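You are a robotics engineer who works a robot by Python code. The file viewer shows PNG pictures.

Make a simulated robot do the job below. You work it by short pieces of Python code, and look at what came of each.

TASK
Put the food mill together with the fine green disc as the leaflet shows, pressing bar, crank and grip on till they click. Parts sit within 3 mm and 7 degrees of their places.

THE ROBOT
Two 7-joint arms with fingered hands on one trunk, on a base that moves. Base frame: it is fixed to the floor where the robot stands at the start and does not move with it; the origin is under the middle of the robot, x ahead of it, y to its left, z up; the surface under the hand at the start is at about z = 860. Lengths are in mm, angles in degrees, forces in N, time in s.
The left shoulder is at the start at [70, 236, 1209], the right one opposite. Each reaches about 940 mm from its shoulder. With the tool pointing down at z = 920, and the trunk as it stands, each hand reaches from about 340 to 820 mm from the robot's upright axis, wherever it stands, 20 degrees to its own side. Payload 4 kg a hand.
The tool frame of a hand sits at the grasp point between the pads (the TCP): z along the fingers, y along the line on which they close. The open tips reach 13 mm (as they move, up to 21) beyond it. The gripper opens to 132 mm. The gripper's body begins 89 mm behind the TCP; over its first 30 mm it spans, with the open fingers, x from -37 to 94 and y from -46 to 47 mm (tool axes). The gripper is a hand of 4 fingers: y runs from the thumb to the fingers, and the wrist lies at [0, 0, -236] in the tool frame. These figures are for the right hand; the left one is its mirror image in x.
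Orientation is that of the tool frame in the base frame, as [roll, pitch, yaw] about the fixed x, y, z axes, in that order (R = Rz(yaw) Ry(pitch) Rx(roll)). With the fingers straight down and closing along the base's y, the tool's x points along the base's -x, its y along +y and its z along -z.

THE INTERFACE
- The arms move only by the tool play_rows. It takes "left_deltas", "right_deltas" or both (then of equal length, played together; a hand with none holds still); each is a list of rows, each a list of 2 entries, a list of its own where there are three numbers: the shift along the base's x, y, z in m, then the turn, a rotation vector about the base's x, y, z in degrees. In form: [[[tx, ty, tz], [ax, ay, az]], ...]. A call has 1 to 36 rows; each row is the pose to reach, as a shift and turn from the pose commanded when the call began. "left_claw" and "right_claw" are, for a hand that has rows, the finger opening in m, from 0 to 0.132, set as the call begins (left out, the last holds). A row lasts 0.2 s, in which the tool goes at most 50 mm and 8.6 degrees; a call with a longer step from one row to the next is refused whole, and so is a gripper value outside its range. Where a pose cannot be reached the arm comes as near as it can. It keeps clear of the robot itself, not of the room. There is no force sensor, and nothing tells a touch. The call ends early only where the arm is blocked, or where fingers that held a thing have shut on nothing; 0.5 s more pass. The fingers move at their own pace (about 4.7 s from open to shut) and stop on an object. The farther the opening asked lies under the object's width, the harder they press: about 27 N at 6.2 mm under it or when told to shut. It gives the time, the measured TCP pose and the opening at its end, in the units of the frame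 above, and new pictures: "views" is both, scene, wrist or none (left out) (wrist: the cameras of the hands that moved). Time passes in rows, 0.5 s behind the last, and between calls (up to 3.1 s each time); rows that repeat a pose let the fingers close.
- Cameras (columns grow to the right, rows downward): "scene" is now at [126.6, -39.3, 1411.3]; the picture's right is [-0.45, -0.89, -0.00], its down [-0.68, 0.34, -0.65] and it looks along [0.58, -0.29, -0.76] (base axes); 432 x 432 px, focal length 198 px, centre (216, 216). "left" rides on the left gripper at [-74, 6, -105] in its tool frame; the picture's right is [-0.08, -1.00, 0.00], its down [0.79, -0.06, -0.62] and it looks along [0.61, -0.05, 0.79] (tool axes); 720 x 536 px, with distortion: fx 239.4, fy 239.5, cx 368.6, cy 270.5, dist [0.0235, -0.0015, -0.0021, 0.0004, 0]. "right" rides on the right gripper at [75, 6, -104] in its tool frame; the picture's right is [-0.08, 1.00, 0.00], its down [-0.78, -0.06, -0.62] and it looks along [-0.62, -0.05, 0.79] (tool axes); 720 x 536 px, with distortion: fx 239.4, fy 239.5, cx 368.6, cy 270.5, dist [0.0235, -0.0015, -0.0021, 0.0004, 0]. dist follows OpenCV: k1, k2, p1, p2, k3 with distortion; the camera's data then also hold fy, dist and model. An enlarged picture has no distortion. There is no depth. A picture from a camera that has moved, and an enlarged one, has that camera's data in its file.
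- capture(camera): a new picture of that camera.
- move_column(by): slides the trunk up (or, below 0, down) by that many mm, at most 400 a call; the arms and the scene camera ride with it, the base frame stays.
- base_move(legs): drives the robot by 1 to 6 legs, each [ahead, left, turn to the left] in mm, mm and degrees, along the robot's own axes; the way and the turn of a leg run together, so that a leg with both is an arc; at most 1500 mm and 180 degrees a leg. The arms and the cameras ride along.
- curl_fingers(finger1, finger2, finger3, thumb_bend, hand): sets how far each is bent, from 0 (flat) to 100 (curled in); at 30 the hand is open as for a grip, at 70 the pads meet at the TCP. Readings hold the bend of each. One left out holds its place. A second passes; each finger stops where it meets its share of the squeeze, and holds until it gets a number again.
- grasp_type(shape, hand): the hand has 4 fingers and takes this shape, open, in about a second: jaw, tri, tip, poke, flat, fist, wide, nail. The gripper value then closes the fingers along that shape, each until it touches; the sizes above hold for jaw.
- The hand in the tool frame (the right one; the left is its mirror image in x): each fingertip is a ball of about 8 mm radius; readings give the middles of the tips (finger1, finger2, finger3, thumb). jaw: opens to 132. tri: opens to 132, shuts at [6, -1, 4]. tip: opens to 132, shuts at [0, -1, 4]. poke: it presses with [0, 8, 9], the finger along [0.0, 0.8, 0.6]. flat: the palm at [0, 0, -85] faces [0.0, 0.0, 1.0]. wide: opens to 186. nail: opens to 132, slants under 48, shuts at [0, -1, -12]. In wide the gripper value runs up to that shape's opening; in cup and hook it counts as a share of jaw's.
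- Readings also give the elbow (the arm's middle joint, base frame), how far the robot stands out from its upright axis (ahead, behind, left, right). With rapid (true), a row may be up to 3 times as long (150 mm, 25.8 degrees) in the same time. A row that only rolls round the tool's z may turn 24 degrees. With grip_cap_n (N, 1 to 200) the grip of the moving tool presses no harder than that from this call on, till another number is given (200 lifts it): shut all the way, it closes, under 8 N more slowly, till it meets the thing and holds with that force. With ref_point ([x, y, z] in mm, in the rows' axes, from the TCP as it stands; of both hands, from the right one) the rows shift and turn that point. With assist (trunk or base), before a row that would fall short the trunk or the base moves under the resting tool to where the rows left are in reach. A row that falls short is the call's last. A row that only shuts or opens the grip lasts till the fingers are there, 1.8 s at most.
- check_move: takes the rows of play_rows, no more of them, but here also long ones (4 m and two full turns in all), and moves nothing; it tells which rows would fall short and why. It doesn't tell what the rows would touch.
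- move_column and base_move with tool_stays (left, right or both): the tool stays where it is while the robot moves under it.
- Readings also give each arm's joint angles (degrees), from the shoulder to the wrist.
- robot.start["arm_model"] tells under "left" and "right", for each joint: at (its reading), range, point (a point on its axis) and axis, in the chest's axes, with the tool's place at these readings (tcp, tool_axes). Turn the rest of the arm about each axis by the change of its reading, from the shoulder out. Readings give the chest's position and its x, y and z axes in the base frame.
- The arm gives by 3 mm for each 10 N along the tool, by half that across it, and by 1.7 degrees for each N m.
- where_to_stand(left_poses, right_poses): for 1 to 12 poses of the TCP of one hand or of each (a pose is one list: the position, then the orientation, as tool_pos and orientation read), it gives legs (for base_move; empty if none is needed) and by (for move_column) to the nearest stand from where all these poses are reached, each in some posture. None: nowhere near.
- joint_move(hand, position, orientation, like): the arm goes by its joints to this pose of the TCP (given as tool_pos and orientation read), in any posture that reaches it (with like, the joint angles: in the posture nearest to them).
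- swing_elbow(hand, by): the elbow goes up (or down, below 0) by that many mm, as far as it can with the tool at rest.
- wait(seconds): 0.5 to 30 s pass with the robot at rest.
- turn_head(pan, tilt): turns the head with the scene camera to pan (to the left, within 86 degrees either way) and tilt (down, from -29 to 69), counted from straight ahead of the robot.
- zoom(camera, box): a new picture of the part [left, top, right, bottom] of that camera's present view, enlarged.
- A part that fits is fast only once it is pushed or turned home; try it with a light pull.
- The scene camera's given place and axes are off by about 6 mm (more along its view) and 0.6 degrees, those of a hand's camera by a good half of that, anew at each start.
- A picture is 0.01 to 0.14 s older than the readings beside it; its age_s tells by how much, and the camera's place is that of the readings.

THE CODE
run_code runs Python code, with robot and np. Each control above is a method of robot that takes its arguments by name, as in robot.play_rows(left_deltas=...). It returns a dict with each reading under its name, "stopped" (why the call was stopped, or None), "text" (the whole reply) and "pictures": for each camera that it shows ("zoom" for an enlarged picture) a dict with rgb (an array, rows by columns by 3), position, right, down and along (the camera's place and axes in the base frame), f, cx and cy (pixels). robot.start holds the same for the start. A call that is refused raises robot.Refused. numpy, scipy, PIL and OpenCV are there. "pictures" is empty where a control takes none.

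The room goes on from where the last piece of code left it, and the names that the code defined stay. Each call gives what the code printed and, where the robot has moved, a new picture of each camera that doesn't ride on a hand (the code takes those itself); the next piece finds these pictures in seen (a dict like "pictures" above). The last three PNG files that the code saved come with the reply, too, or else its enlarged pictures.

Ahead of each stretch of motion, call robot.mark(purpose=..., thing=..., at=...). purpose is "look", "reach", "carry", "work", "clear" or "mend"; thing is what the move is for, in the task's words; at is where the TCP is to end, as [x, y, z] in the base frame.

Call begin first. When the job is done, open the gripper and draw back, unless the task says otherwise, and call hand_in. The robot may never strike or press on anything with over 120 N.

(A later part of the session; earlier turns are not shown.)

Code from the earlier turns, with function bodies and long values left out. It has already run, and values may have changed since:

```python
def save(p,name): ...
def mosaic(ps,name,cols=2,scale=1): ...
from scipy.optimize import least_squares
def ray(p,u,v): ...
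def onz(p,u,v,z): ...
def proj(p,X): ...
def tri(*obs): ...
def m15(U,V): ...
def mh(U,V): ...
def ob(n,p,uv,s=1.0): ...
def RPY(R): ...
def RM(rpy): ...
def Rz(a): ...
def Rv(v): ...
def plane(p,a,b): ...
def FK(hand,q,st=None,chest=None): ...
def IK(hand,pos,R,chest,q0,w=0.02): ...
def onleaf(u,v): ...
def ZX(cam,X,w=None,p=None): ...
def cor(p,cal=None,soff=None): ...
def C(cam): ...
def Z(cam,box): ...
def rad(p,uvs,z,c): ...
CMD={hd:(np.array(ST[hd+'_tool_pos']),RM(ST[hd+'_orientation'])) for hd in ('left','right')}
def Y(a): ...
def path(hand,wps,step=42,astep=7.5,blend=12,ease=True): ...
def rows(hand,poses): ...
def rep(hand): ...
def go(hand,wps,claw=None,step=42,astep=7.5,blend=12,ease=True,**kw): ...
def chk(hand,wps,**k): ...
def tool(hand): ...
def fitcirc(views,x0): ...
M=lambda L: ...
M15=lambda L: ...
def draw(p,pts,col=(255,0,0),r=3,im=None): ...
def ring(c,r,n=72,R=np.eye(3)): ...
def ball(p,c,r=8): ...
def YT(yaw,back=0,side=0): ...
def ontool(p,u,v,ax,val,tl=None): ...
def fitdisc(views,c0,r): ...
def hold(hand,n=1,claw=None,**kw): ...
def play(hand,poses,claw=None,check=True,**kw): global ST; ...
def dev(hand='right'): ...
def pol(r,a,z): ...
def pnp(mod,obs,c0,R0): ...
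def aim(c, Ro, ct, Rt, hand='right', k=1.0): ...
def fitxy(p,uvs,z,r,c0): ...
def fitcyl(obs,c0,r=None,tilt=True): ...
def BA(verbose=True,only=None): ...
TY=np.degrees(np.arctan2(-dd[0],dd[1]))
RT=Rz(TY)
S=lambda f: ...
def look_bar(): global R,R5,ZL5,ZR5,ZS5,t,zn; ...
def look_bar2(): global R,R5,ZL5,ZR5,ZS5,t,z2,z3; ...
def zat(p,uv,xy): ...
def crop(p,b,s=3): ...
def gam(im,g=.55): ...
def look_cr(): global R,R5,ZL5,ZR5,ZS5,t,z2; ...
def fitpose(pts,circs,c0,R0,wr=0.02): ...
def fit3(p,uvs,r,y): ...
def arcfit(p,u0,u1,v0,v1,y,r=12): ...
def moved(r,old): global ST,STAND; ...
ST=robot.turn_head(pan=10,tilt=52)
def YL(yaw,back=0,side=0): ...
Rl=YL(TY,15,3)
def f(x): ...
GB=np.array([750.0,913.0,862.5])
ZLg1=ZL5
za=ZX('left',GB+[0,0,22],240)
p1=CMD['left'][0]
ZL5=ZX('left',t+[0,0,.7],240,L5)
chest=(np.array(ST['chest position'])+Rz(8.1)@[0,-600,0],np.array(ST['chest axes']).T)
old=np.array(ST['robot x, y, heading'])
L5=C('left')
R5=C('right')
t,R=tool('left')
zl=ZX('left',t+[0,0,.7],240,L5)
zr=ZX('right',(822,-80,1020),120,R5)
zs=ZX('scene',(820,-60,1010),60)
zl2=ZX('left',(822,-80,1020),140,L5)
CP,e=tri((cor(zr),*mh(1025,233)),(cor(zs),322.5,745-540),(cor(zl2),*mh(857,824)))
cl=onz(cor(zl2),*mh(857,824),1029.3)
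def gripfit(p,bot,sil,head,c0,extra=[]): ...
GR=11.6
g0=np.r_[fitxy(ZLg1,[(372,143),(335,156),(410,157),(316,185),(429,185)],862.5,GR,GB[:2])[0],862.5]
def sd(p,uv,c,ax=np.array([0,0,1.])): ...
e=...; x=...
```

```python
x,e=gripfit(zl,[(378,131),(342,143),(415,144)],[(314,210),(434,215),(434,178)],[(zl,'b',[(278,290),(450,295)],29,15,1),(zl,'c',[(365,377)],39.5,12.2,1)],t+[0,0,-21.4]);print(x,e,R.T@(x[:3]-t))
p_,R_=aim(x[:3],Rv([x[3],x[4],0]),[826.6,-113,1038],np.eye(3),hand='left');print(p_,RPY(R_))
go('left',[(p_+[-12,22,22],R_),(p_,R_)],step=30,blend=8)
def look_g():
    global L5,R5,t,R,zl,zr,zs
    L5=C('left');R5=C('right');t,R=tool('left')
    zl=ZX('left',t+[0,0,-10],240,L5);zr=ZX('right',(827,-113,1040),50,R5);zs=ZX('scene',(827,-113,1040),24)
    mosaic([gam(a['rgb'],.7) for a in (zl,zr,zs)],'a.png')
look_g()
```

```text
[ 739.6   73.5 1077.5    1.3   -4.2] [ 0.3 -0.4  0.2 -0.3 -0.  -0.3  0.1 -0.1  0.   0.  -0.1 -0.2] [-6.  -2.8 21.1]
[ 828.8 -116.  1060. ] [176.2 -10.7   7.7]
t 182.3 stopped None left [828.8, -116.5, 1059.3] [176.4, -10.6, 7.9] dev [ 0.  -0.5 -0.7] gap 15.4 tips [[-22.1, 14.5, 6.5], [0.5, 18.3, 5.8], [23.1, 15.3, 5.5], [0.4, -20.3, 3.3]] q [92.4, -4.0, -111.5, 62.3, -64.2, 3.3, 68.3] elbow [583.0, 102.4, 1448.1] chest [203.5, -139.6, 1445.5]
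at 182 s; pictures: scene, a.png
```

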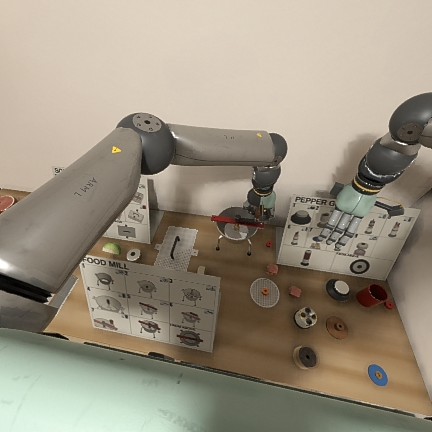

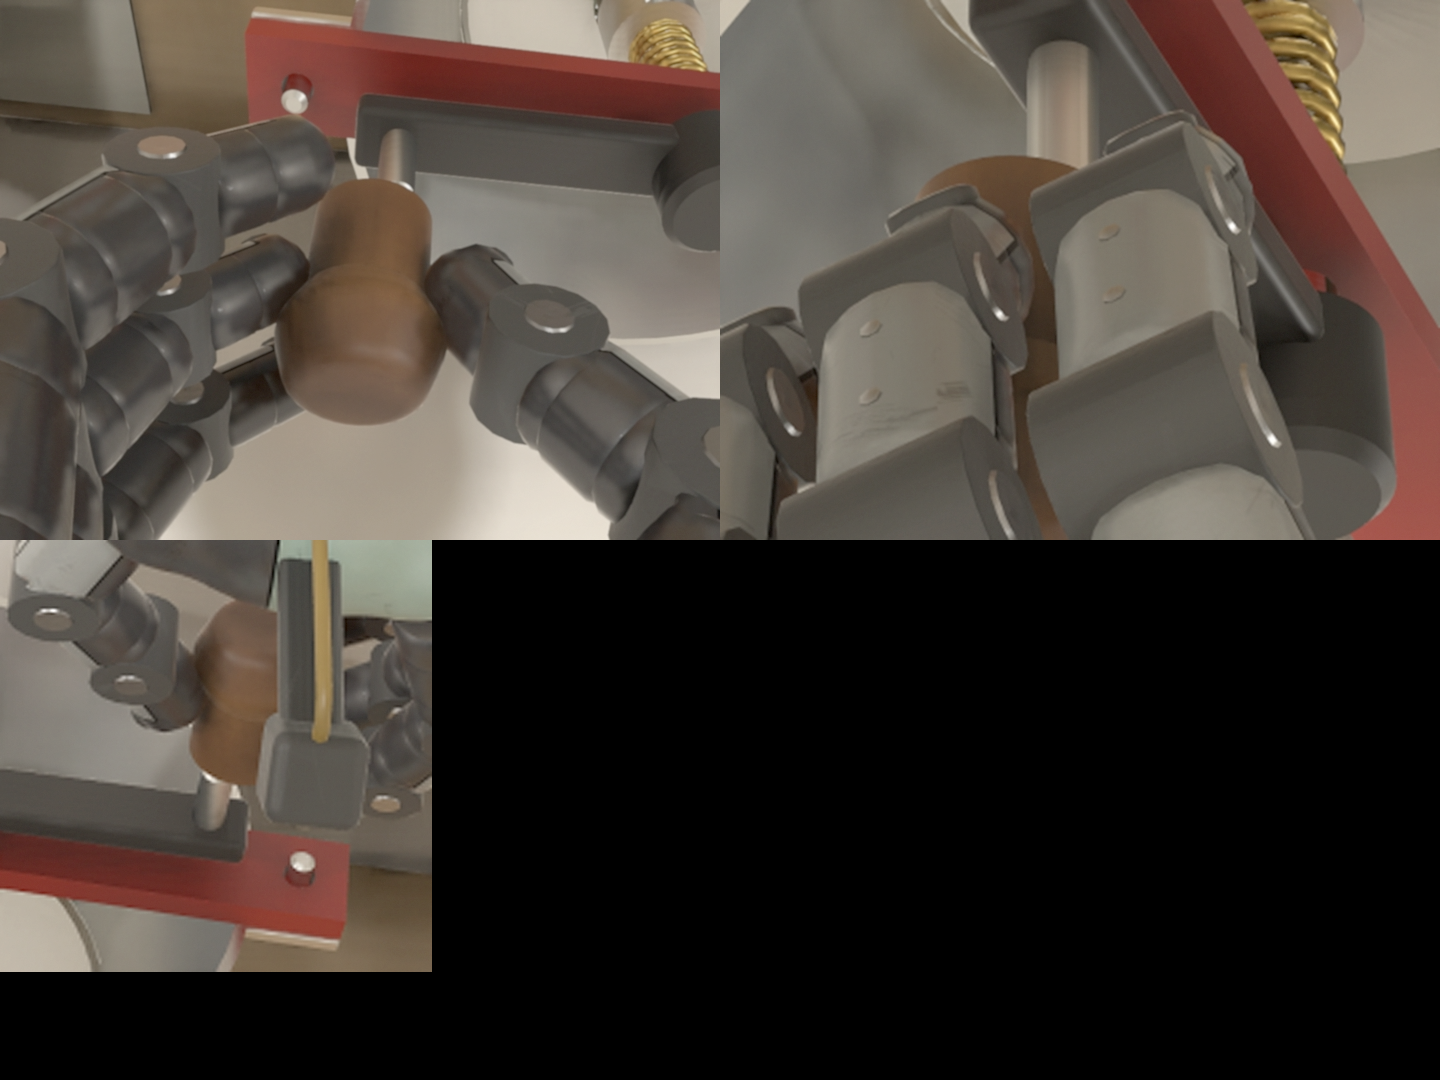

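```python
PB=np.array([827,-113,1011.5])
def shifted(p,arc):
    xy=fitxy(p,arc,PB[2],4,PB[:2]+[0,0])[0];print(p['cam'],xy);q=dict(p);q['position']=np.array(p['position'])+np.r_[PB[:2]-xy,0];return q
def fitxy(p,uvs,z,r,c0):
    P=np.array([onz(cor(p),u,v,z)[:2] for u,v in uvs]);best=None
    for c in (np.array(c0,float),P.mean(0)):
        s=least_squares(lambda x:np.linalg.norm(P-x,axis=1)-r,c)
        if best is None or s.cost<best.cost: best=s
    return best.x,np.abs(best.fun).max()
sl_=shifted(zl,[(397,129),(381,141),(414,143)]);sr_=shifted(zr,M([(1062,41),(1027,66),(1098,66)]));ss_=shifted(zs,[(208,291),(194,277),(225,281)])
x,e=gripfit(sl_,[(373,180),(338,191),(412,192)],[(309,262),(431,262),(431,225)],[(sl_,'b',[(276,335),(446,340)],29,15,1),(sl_,'c',[(362,423)],39.5,12.2,1)],t+R@[-6,-2.8,21.1],
  [(sr_,'c',M([(924,188),(950,169),(985,158),(1020,155),(1050,159),(1078,169)]),0,GR,1),(ss_,'c',[(190,212),(205,235),(240,246)],0,GR,.6),(ss_,'b',[(195,128)],29,15,.6),(ss_,'c',[(245,59)],39.5,12.2,.6)]);print(x,e,R.T@(x[:3]-t))
print('pin',fitcyl([(sl_,[(381,143),(414,145),(378,180),(411,180)],4,1),(sr_,M([(1027,66),(1098,66),(1028,150),(1099,150)]),4,1)],[827,-113,1029]))
```

```text
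left [ 825.3 -111.9]
right [ 828.2 -113.6]
scene [ 827.7 -113.8]
[ 831.  -115.4 1035.2   -0.1    4.2] [ 0.1 -0.4  0.1  0.2  0.4 -0.1  0.3  0.5  0.6  0.1  0.1  0.1  0.3  0.3  0.2 -0.   0.3  0.1 -0.3  0.1 -0.   0.1 -0.6] [-2.2 -2.3 24. ]
pin (array([ 826.9, -112.8,   -0.7,   -0.3]), array([-0.3, -0.3, -0.5, -0.5,  0. ,  0. , -0.1, -0.1, -0. , -0. ]))
at 182 s; pictures: none, as the robot has not moved
```

```python
p_,R_=aim(x[:3],Rv([x[3],x[4],0]),[826.9,-112.9,1033.5],np.eye(3),hand='left')
go('left',[(p_,R_)],step=4,astep=3)
look_g()
```

```text
t 183.4 stopped None left [823.0, -113.2, 1057.2] [175.9, -14.7, 8.2] dev [ 0.   0.4 -0.9] gap 15.4 tips [[-22.1, 14.5, 6.5], [0.5, 18.3, 5.8], [23.1, 15.3, 5.5], [0.4, -20.3, 3.3]] q [92.6, -0.7, -111.0, 70.3, -62.4, -3.4, 72.0] elbow [584.7, 120.6, 1449.1] chest [203.3, -139.5, 1445.5]
at 183 s; pictures: scene, a.png
```

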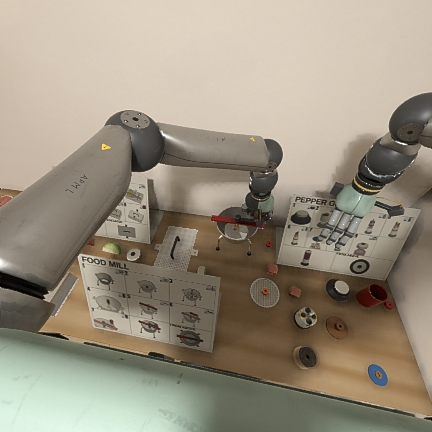

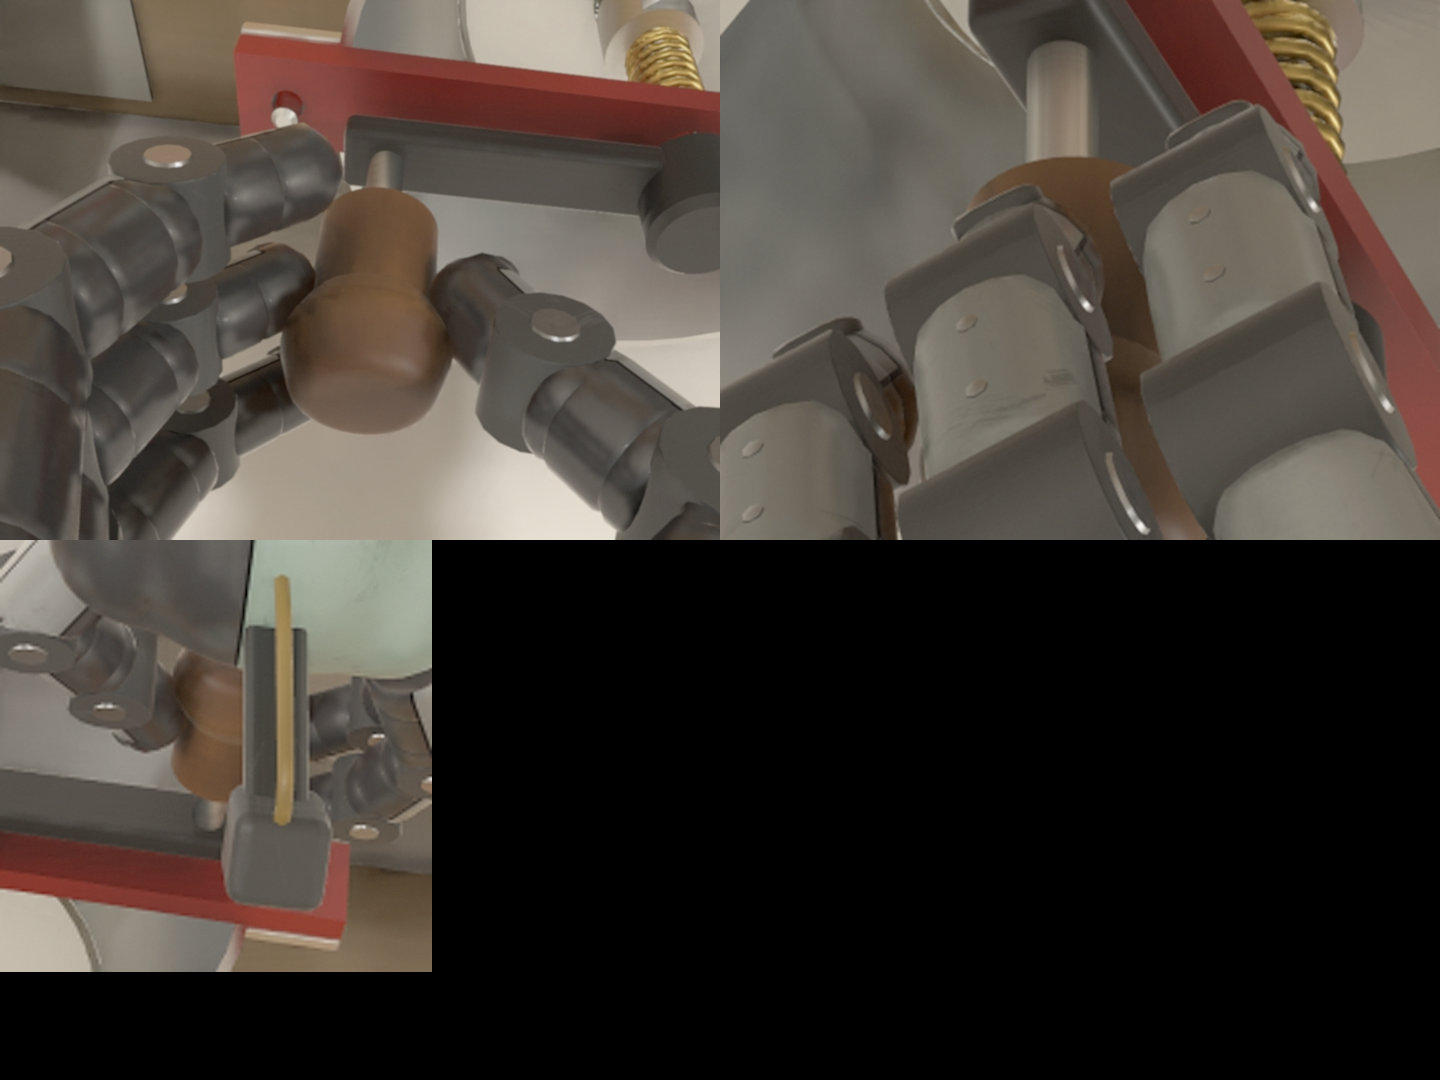

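```python
p1,R1=CMD['left']
go('left',[(p1+[.5,0,-2],None),(p1+[.5,0,-13],None)],step=3.5,blend=.5)
look_g()
```

```text
t 184.8 stopped None left [822.2, -111.9, 1045.0] [175.9, -14.6, 8.2] dev [-1.3  1.7 -0.1] gap 15.4 tips [[-22.1, 14.5, 6.5], [0.5, 18.3, 5.8], [23.1, 15.3, 5.5], [0.4, -20.3, 3.3]] q [91.5, -1.4, -112.7, 69.0, -60.6, -3.3, 71.8] elbow [583.9, 115.6, 1443.4] chest [203.1, -140.1, 1447.5]
at 185 s; pictures: scene, a.png
```

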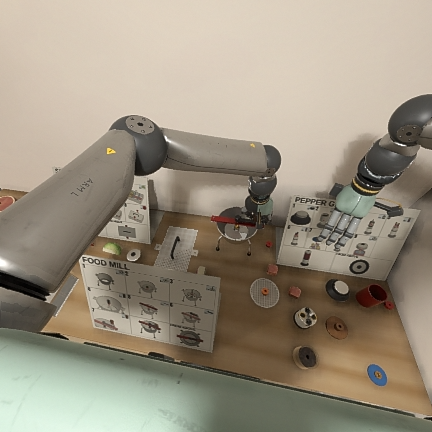

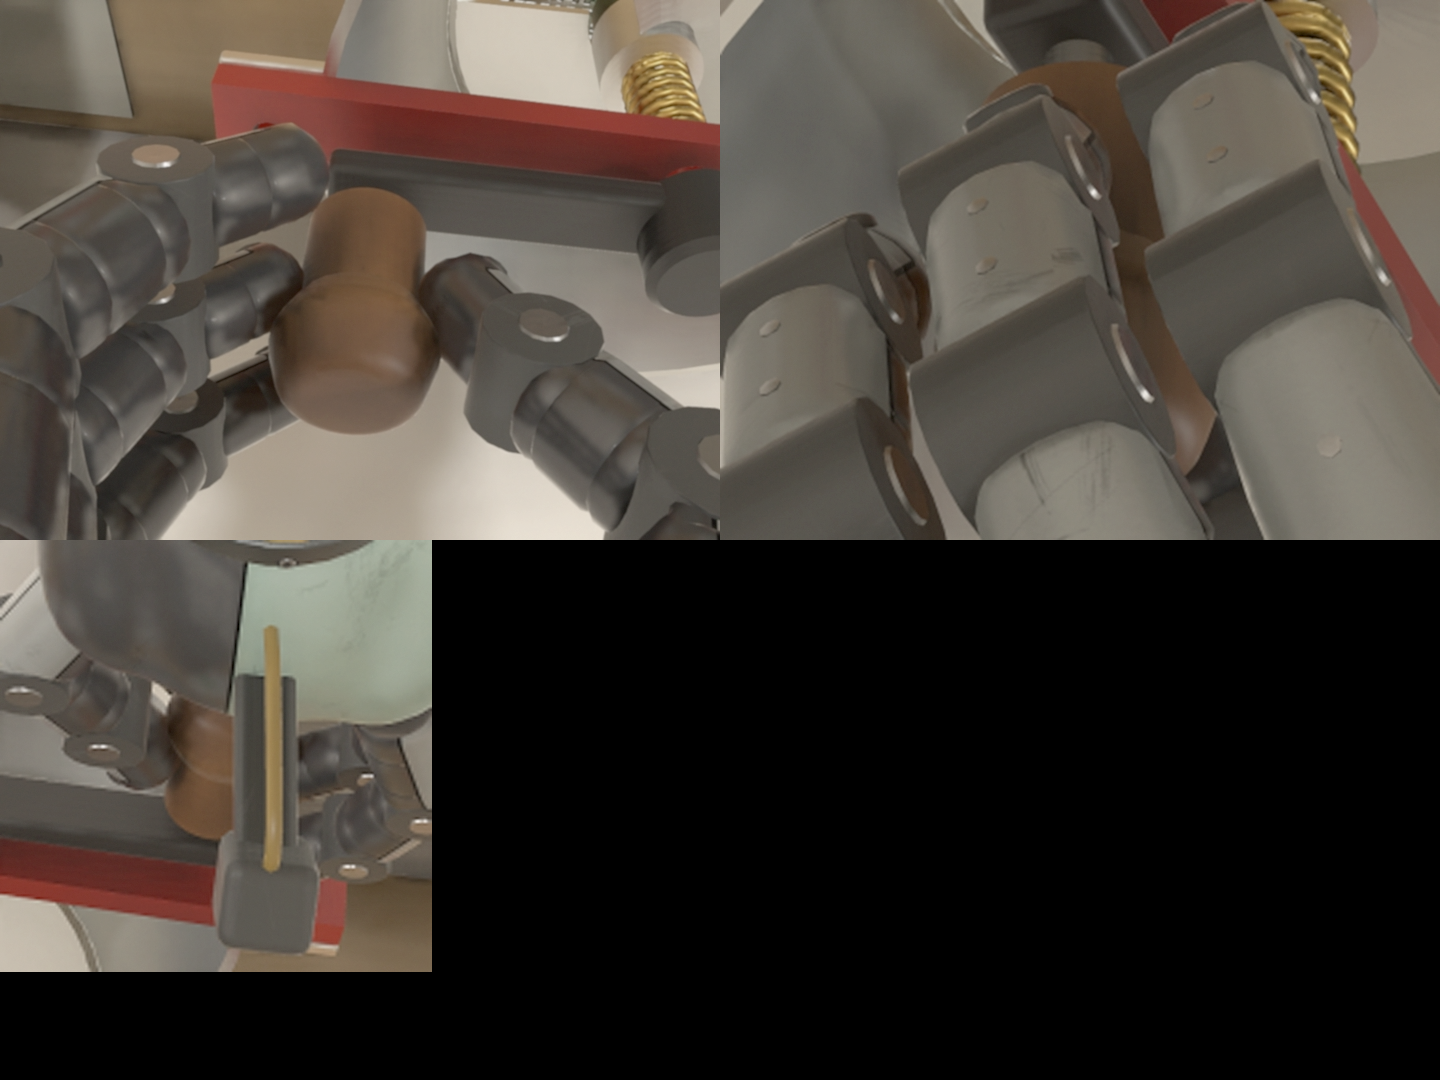

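```python
p1,R1=CMD['left']
robot.mark(purpose='work',thing='grip',at=(p1+[0,0,-10]).tolist())
go('left',[(p1+[1.2,-.5,-12.5],None)],step=3)
look_g();zr1=zr
```

```text
t 186.6 stopped None left [825.0, -113.7, 1034.2] [175.8, -14.5, 8.1] dev [0.3 0.4 1.6] gap 15.4 tips [[-22.1, 14.5, 6.5], [0.3, 16.8, 6.7], [23.1, 15.3, 5.5], [0.4, -20.3, 3.3]] q [90.2, -1.9, -113.3, 67.5, -59.6, -3.7, 71.0] elbow [580.8, 111.2, 1437.7] chest [202.9, -140.1, 1447.6]
at 187 s; pictures: scene, a.png
```

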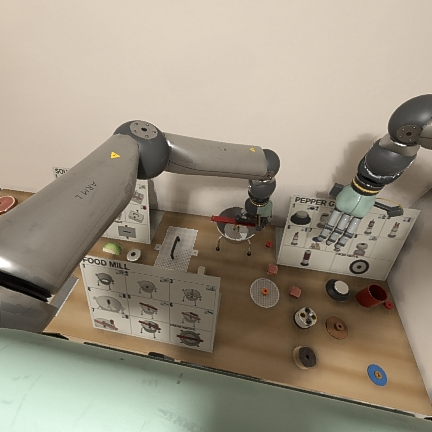

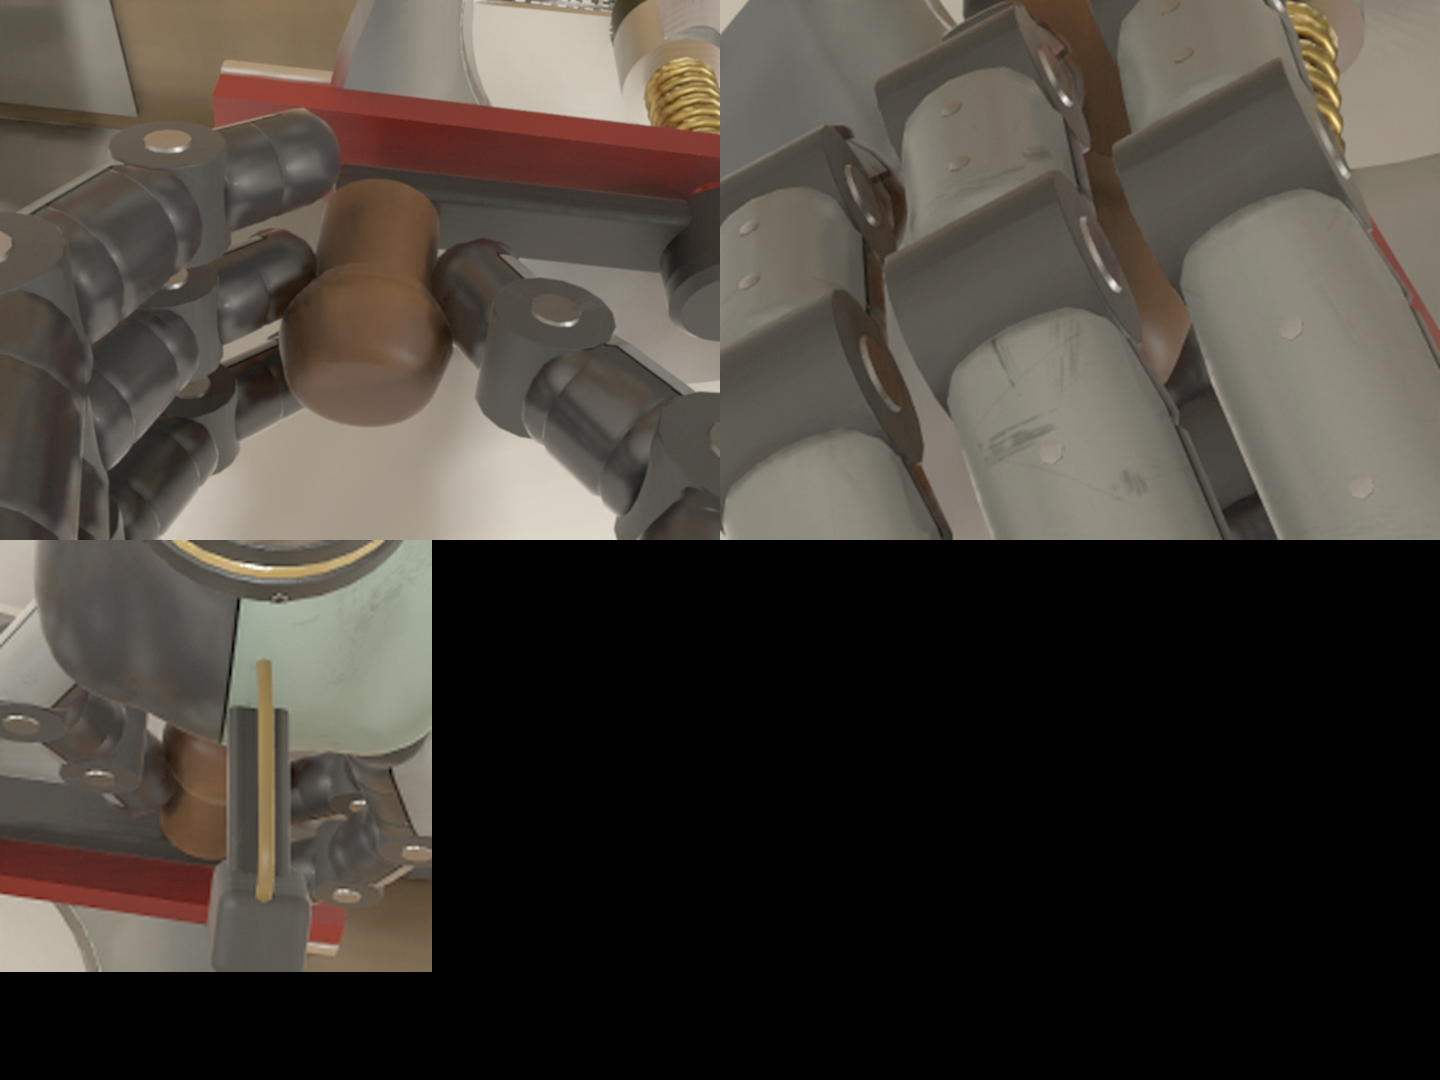

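```python
def snap(): return [gam(ZX('right',(827,-113,1012),44)['rgb'],.6),gam(ZX('left',(825,-105,1012),120)['rgb'],.6)]
A_=snap()
p2=CMD['left'][0]
go('left',[(p2+[0,0,-2.8],None)],step=1.5,grip_cap_n=14)
B_=snap()
go('left',[(p2+[0,0,7],None)],step=3,grip_cap_n=6)
C_=snap()
mosaic([A_[0],B_[0],C_[0],A_[1],B_[1],C_[1]],'a.png',3,.85)
```

```text
t 187.8 stopped None left [823.3, -112.6, 1030.0] [175.8, -14.5, 8.1] dev [-1.4  1.5  0.2] gap 15.4 tips [[-22.1, 14.5, 6.5], [0.3, 16.8, 6.7], [23.1, 15.3, 5.5], [0.4, -20.3, 3.3]] q [90.0, -1.9, -113.4, 67.5, -59.5, -3.9, 70.9] elbow [582.3, 113.3, 1434.6] chest [202.9, -140.1, 1447.5]
t 189.0 stopped None left [823.9, -113.6, 1039.5] [175.9, -14.5, 8.1] dev [-0.8  0.5 -0.1] gap 15.4 tips [[-22.1, 14.5, 6.5], [0.3, 16.8, 6.7], [23.1, 15.3, 5.5], [0.4, -20.3, 3.3]] q [90.8, -1.7, -112.7, 68.2, -60.3, -3.7, 71.3] elbow [582.9, 114.9, 1441.2] chest [203.1, -140.1, 1447.5]
at 189 s; pictures: scene, a.png
```

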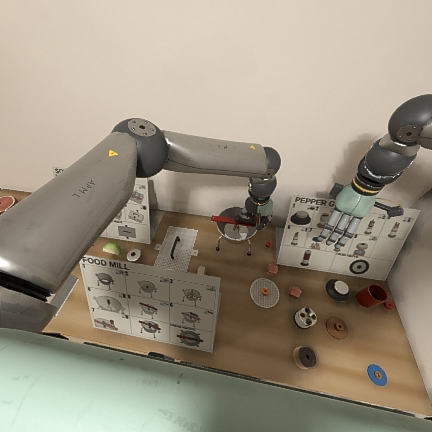

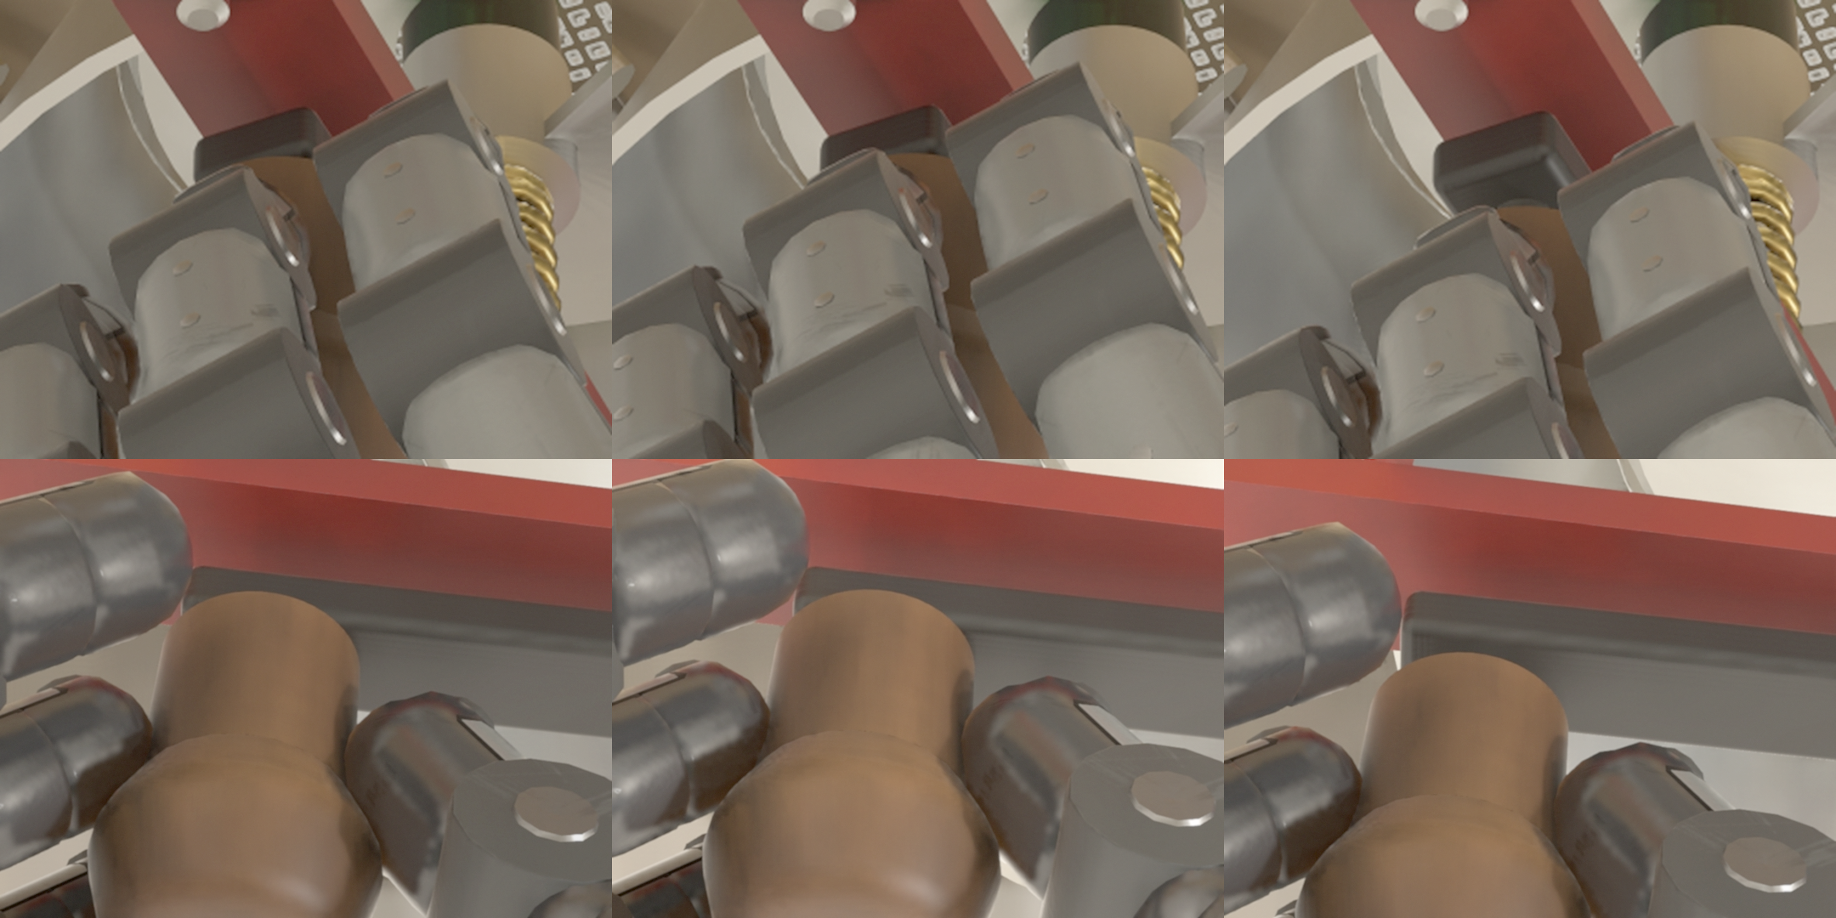

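```python
robot.mark(purpose='mend',thing='grip',at=(p2+[0,0,-1]).tolist())
go('left',[(p2+[.5,0,20.5],None)],step=5,grip_cap_n=7.5)
look_g()
```

```text
t 190.2 stopped None left [825.1, -113.8, 1054.0] [175.7, -14.4, 8.1] dev [-0.1  0.3  0.9] gap 15.4 tips [[-22.1, 14.5, 6.5], [0.3, 16.8, 6.7], [23.1, 15.3, 5.5], [0.4, -20.3, 3.3]] q [92.0, -1.3, -111.8, 68.9, -61.5, -3.1, 71.4] elbow [581.7, 116.7, 1452.3] chest [203.1, -140.1, 1447.5]
at 190 s; pictures: scene, a.png
```

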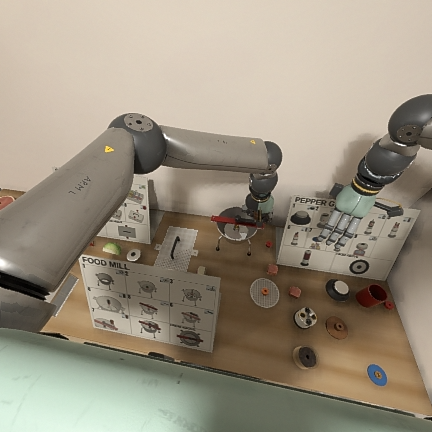

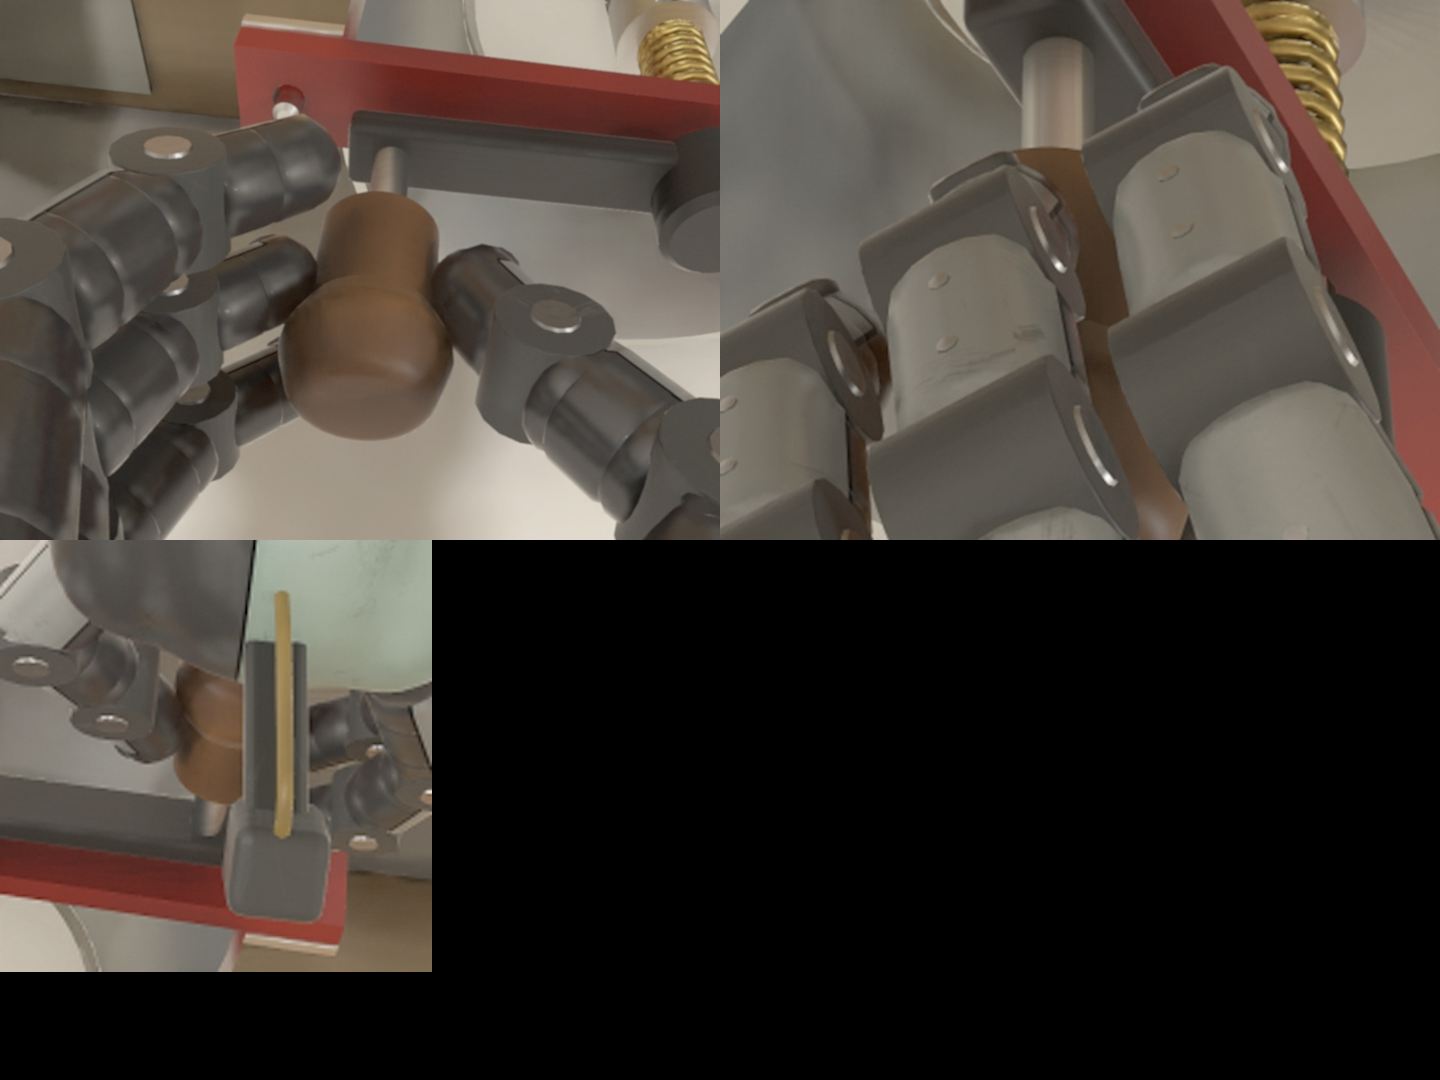

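```python
go('left',[(p2+[.5,.2,.3],None)],step=4)
look_g()
```

```text
t 192.1 stopped None left [826.0, -113.5, 1033.2] [175.9, -14.6, 8.0] dev [0.8 0.4 0.3] gap 15.4 tips [[-22.1, 14.5, 6.5], [0.3, 16.8, 6.7], [23.1, 15.3, 5.5], [0.4, -20.3, 3.3]] q [89.9, -1.8, -112.7, 67.2, -60.0, -4.0, 70.5] elbow [583.4, 110.8, 1436.0] chest [203.2, -140.1, 1447.5]
at 192 s; pictures: scene, a.png
```

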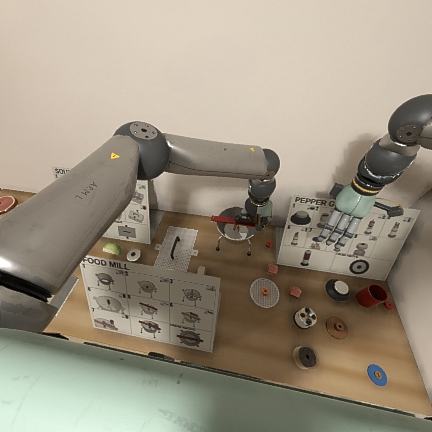

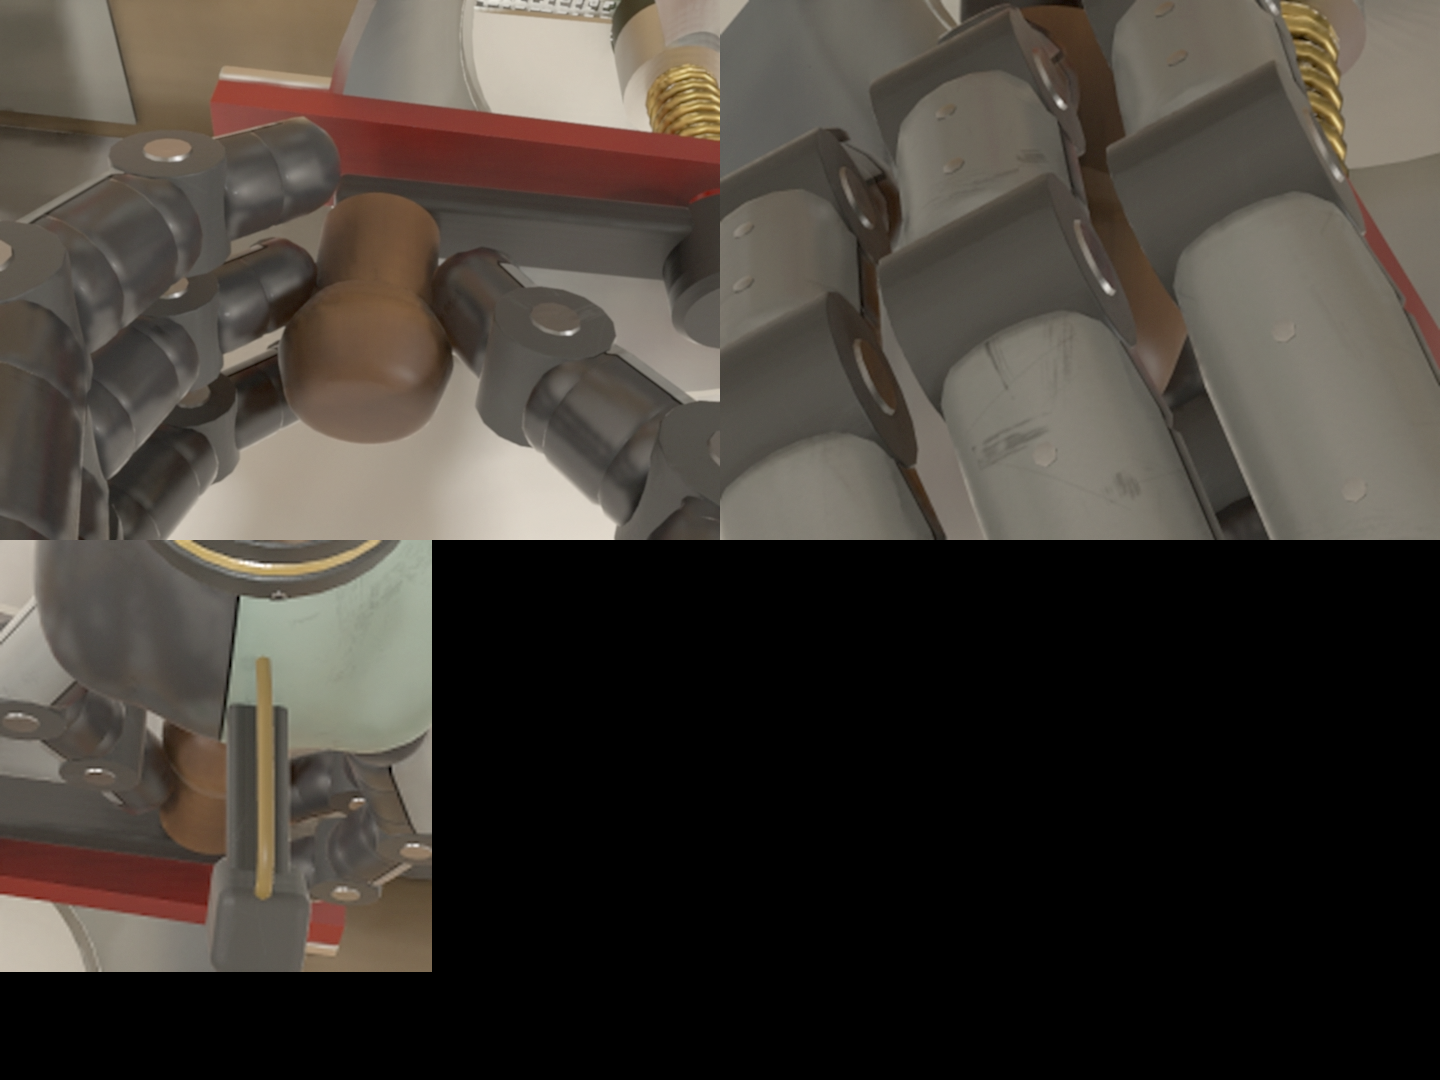

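```python
p1,R1=CMD['left'];Rq=YL(TY,5,0)
tq=np.array([827,-113,1068])-Rq@[0,30,5]
robot.mark(purpose='work',thing='grip',at=(tq+[0,0,-9]).tolist())
ps=[(p1,R1),(p1,R1)]+path('left',[(p1+[0,0,41],YL(TY,8,1)),(tq,Rq)],step=14,blend=3)
play('left',ps,claw=46,grip_cap_n=200)
look_g();A_=snap();print(np.array(ST['left_fingertips'])@R.T+t)
mosaic([gam(zl['rgb'],.7),gam(ZX('right',(827,-113,1040),70)['rgb'],.7),A_[0],gam(zs['rgb'],.7)],'a.png')
```

```text
t 195.6 stopped None left [821.2, -82.6, 1072.1] [-179.7, -5.0, 7.7] dev [-1.3  0.7 -0.9] gap 45.5 tips [[-23.0, 30.8, 5.1], [0.0, 31.1, 5.5], [23.0, 31.0, 4.8], [-0.1, -32.5, 4.1]] q [94.1, -5.0, -113.2, 57.2, -69.9, 11.3, 64.0] elbow [581.9, 95.2, 1464.2] chest [203.4, -139.7, 1448.1]
[[ 803.1 -116.1 1064.9]
 [ 825.9 -113.3 1066.5]
 [ 848.5 -110.2 1069.2]
 [ 817.1  -50.3 1068.2]]
at 196 s; pictures: scene, a.png
```

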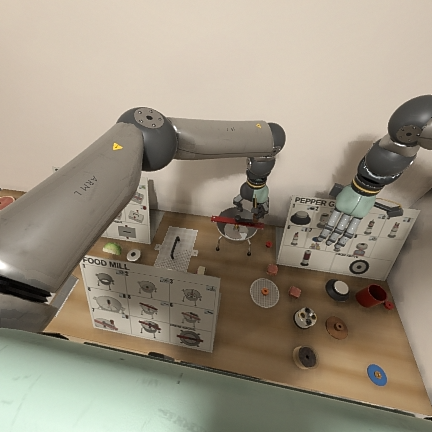

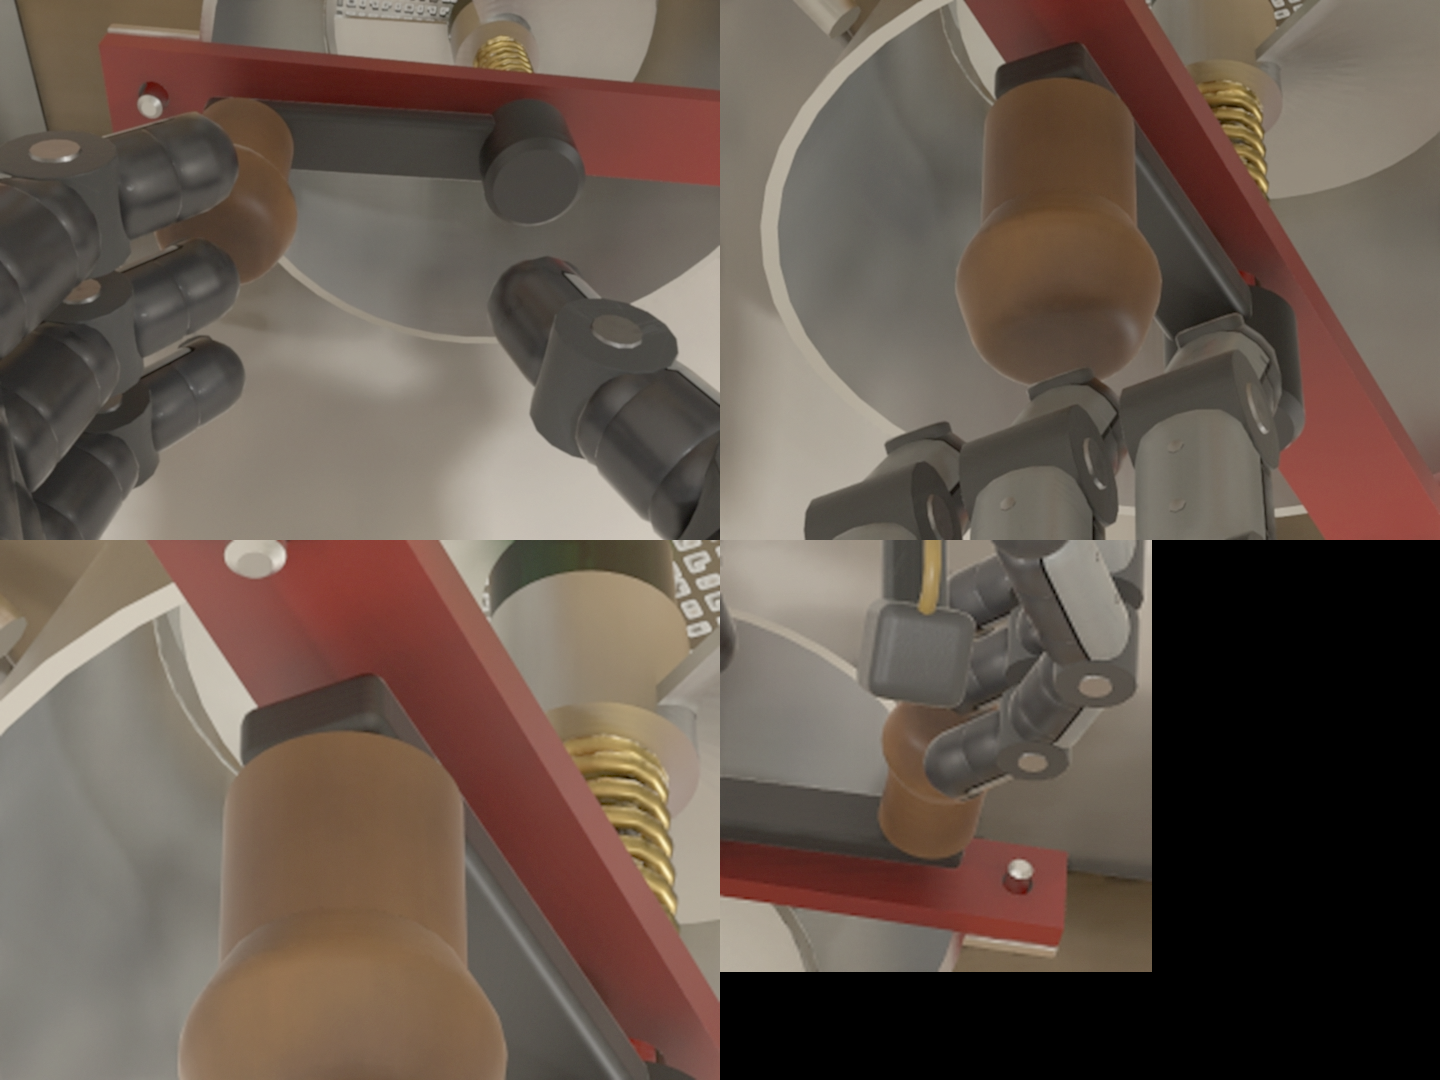

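```python
p3=CMD['left'][0]
go('left',[((p3[0]+1.5,p3[1]+1,1069),None),((p3[0]+1.5,p3[1]+1,1060),None)],step=3,blend=.5)
B_=snap();t,R=tool('left');print(np.array(ST['left_fingertips'])@R.T+t)
mosaic([A_[0],B_[0],gam(ZX('right',(827,-90,1000),150)['rgb'],.7),B_[1]],'a.png')
```

```text
t 197.2 stopped None left [825.5, -83.0, 1062.1] [-179.9, -5.0, 7.7] dev [ 1.5 -0.7  2.1] gap 45.7 tips [[-23.0, 30.8, 5.1], [0.0, 31.1, 5.5], [23.0, 31.0, 4.8], [-0.1, -32.5, 4.1]] q [92.8, -5.4, -113.8, 55.4, -68.9, 11.2, 63.1] elbow [582.0, 88.1, 1454.8] chest [202.4, -139.7, 1449.6]
[[ 807.4 -116.5 1055. ]
 [ 830.1 -113.7 1056.6]
 [ 852.8 -110.6 1059.3]
 [ 821.4  -50.8 1058.1]]
at 197 s; pictures: scene, a.png
```

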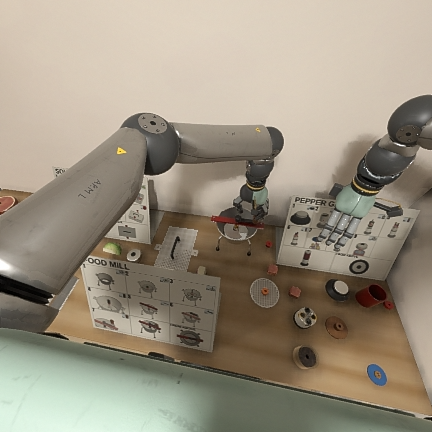

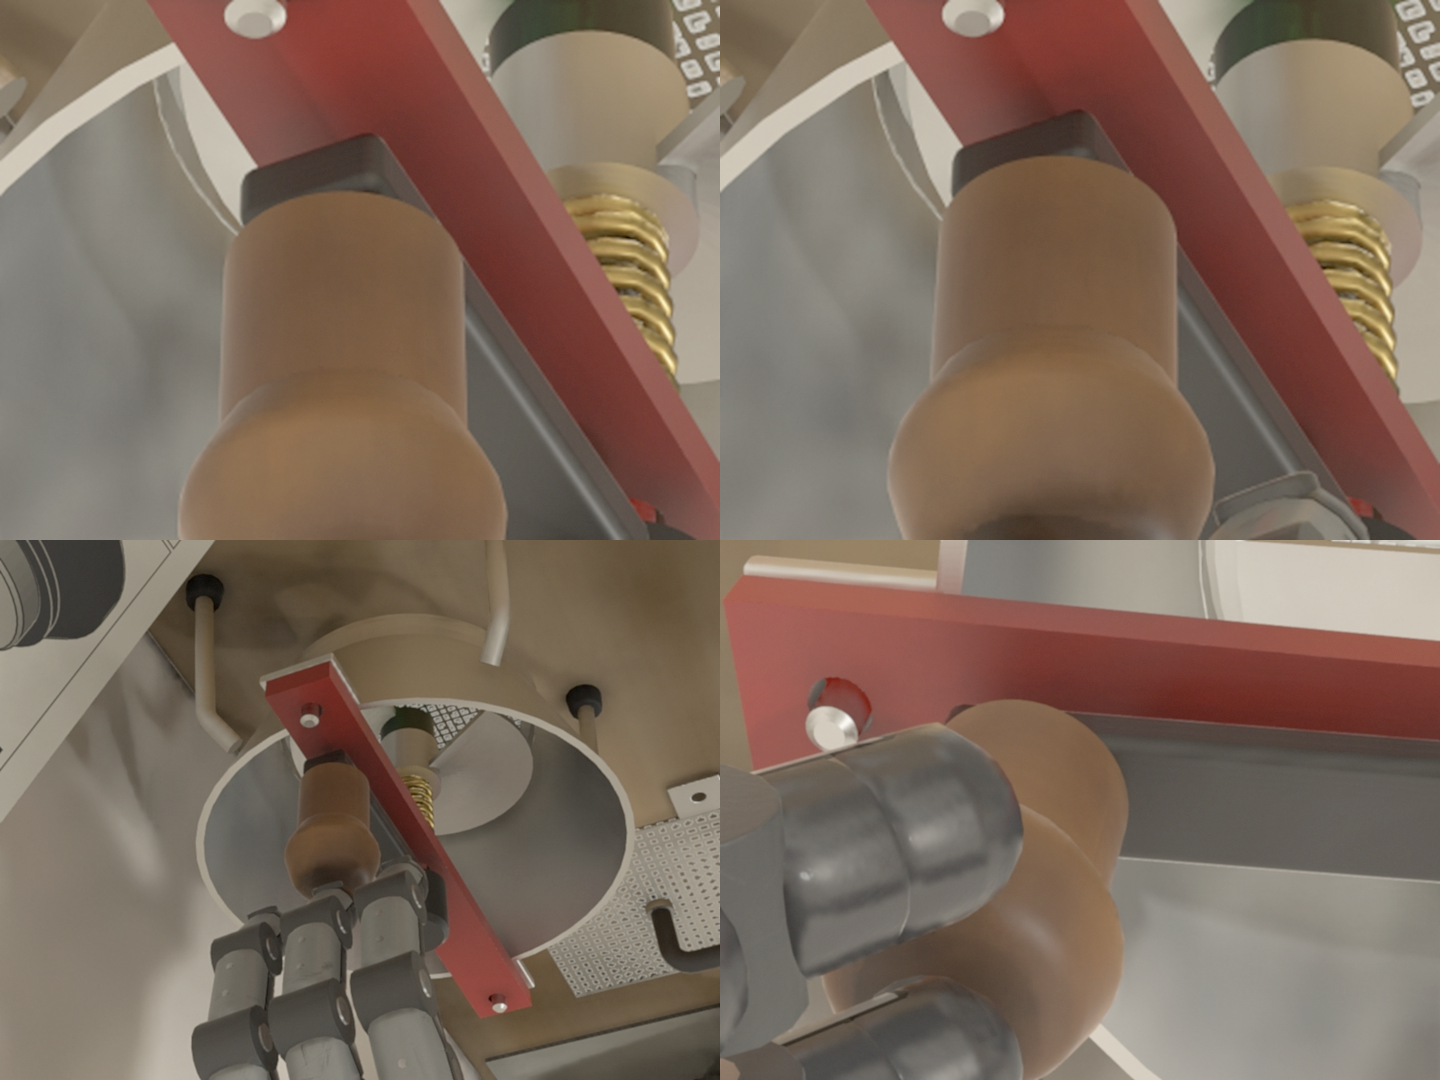

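```python
p4=CMD['left'][0];Rq2=YL(TY,5,3)
gq=np.array([827.3,-113.2,1028.5])-Rq2@[0,-1,4.3]
robot.mark(purpose='work',thing='grip',at=(gq+[0,0,4]).tolist())
go('left',[((p4[0]-1,p4[1],1074),None),((gq[0],gq[1],1074),Rq2),(gq,Rq2)],step=12,blend=2.5)
C_=snap();look_g()
mosaic([gam(zl['rgb'],.7),C_[0],gam(zs['rgb'],.7),C_[1]],'a.png')
```

```text
t 199.5 stopped None left [827.3, -114.7, 1033.3] [177.6, -4.8, 8.0] dev [ 0.3 -0.7  0.5] gap 45.4 tips [[-23.0, 30.8, 5.1], [0.0, 31.1, 5.5], [23.0, 31.0, 4.8], [-0.1, -32.5, 4.1]] q [88.6, -9.4, -114.0, 48.9, -66.0, 11.1, 61.9] elbow [579.6, 67.4, 1428.5] chest [202.2, -139.6, 1449.5]
at 200 s; pictures: scene, a.png
```

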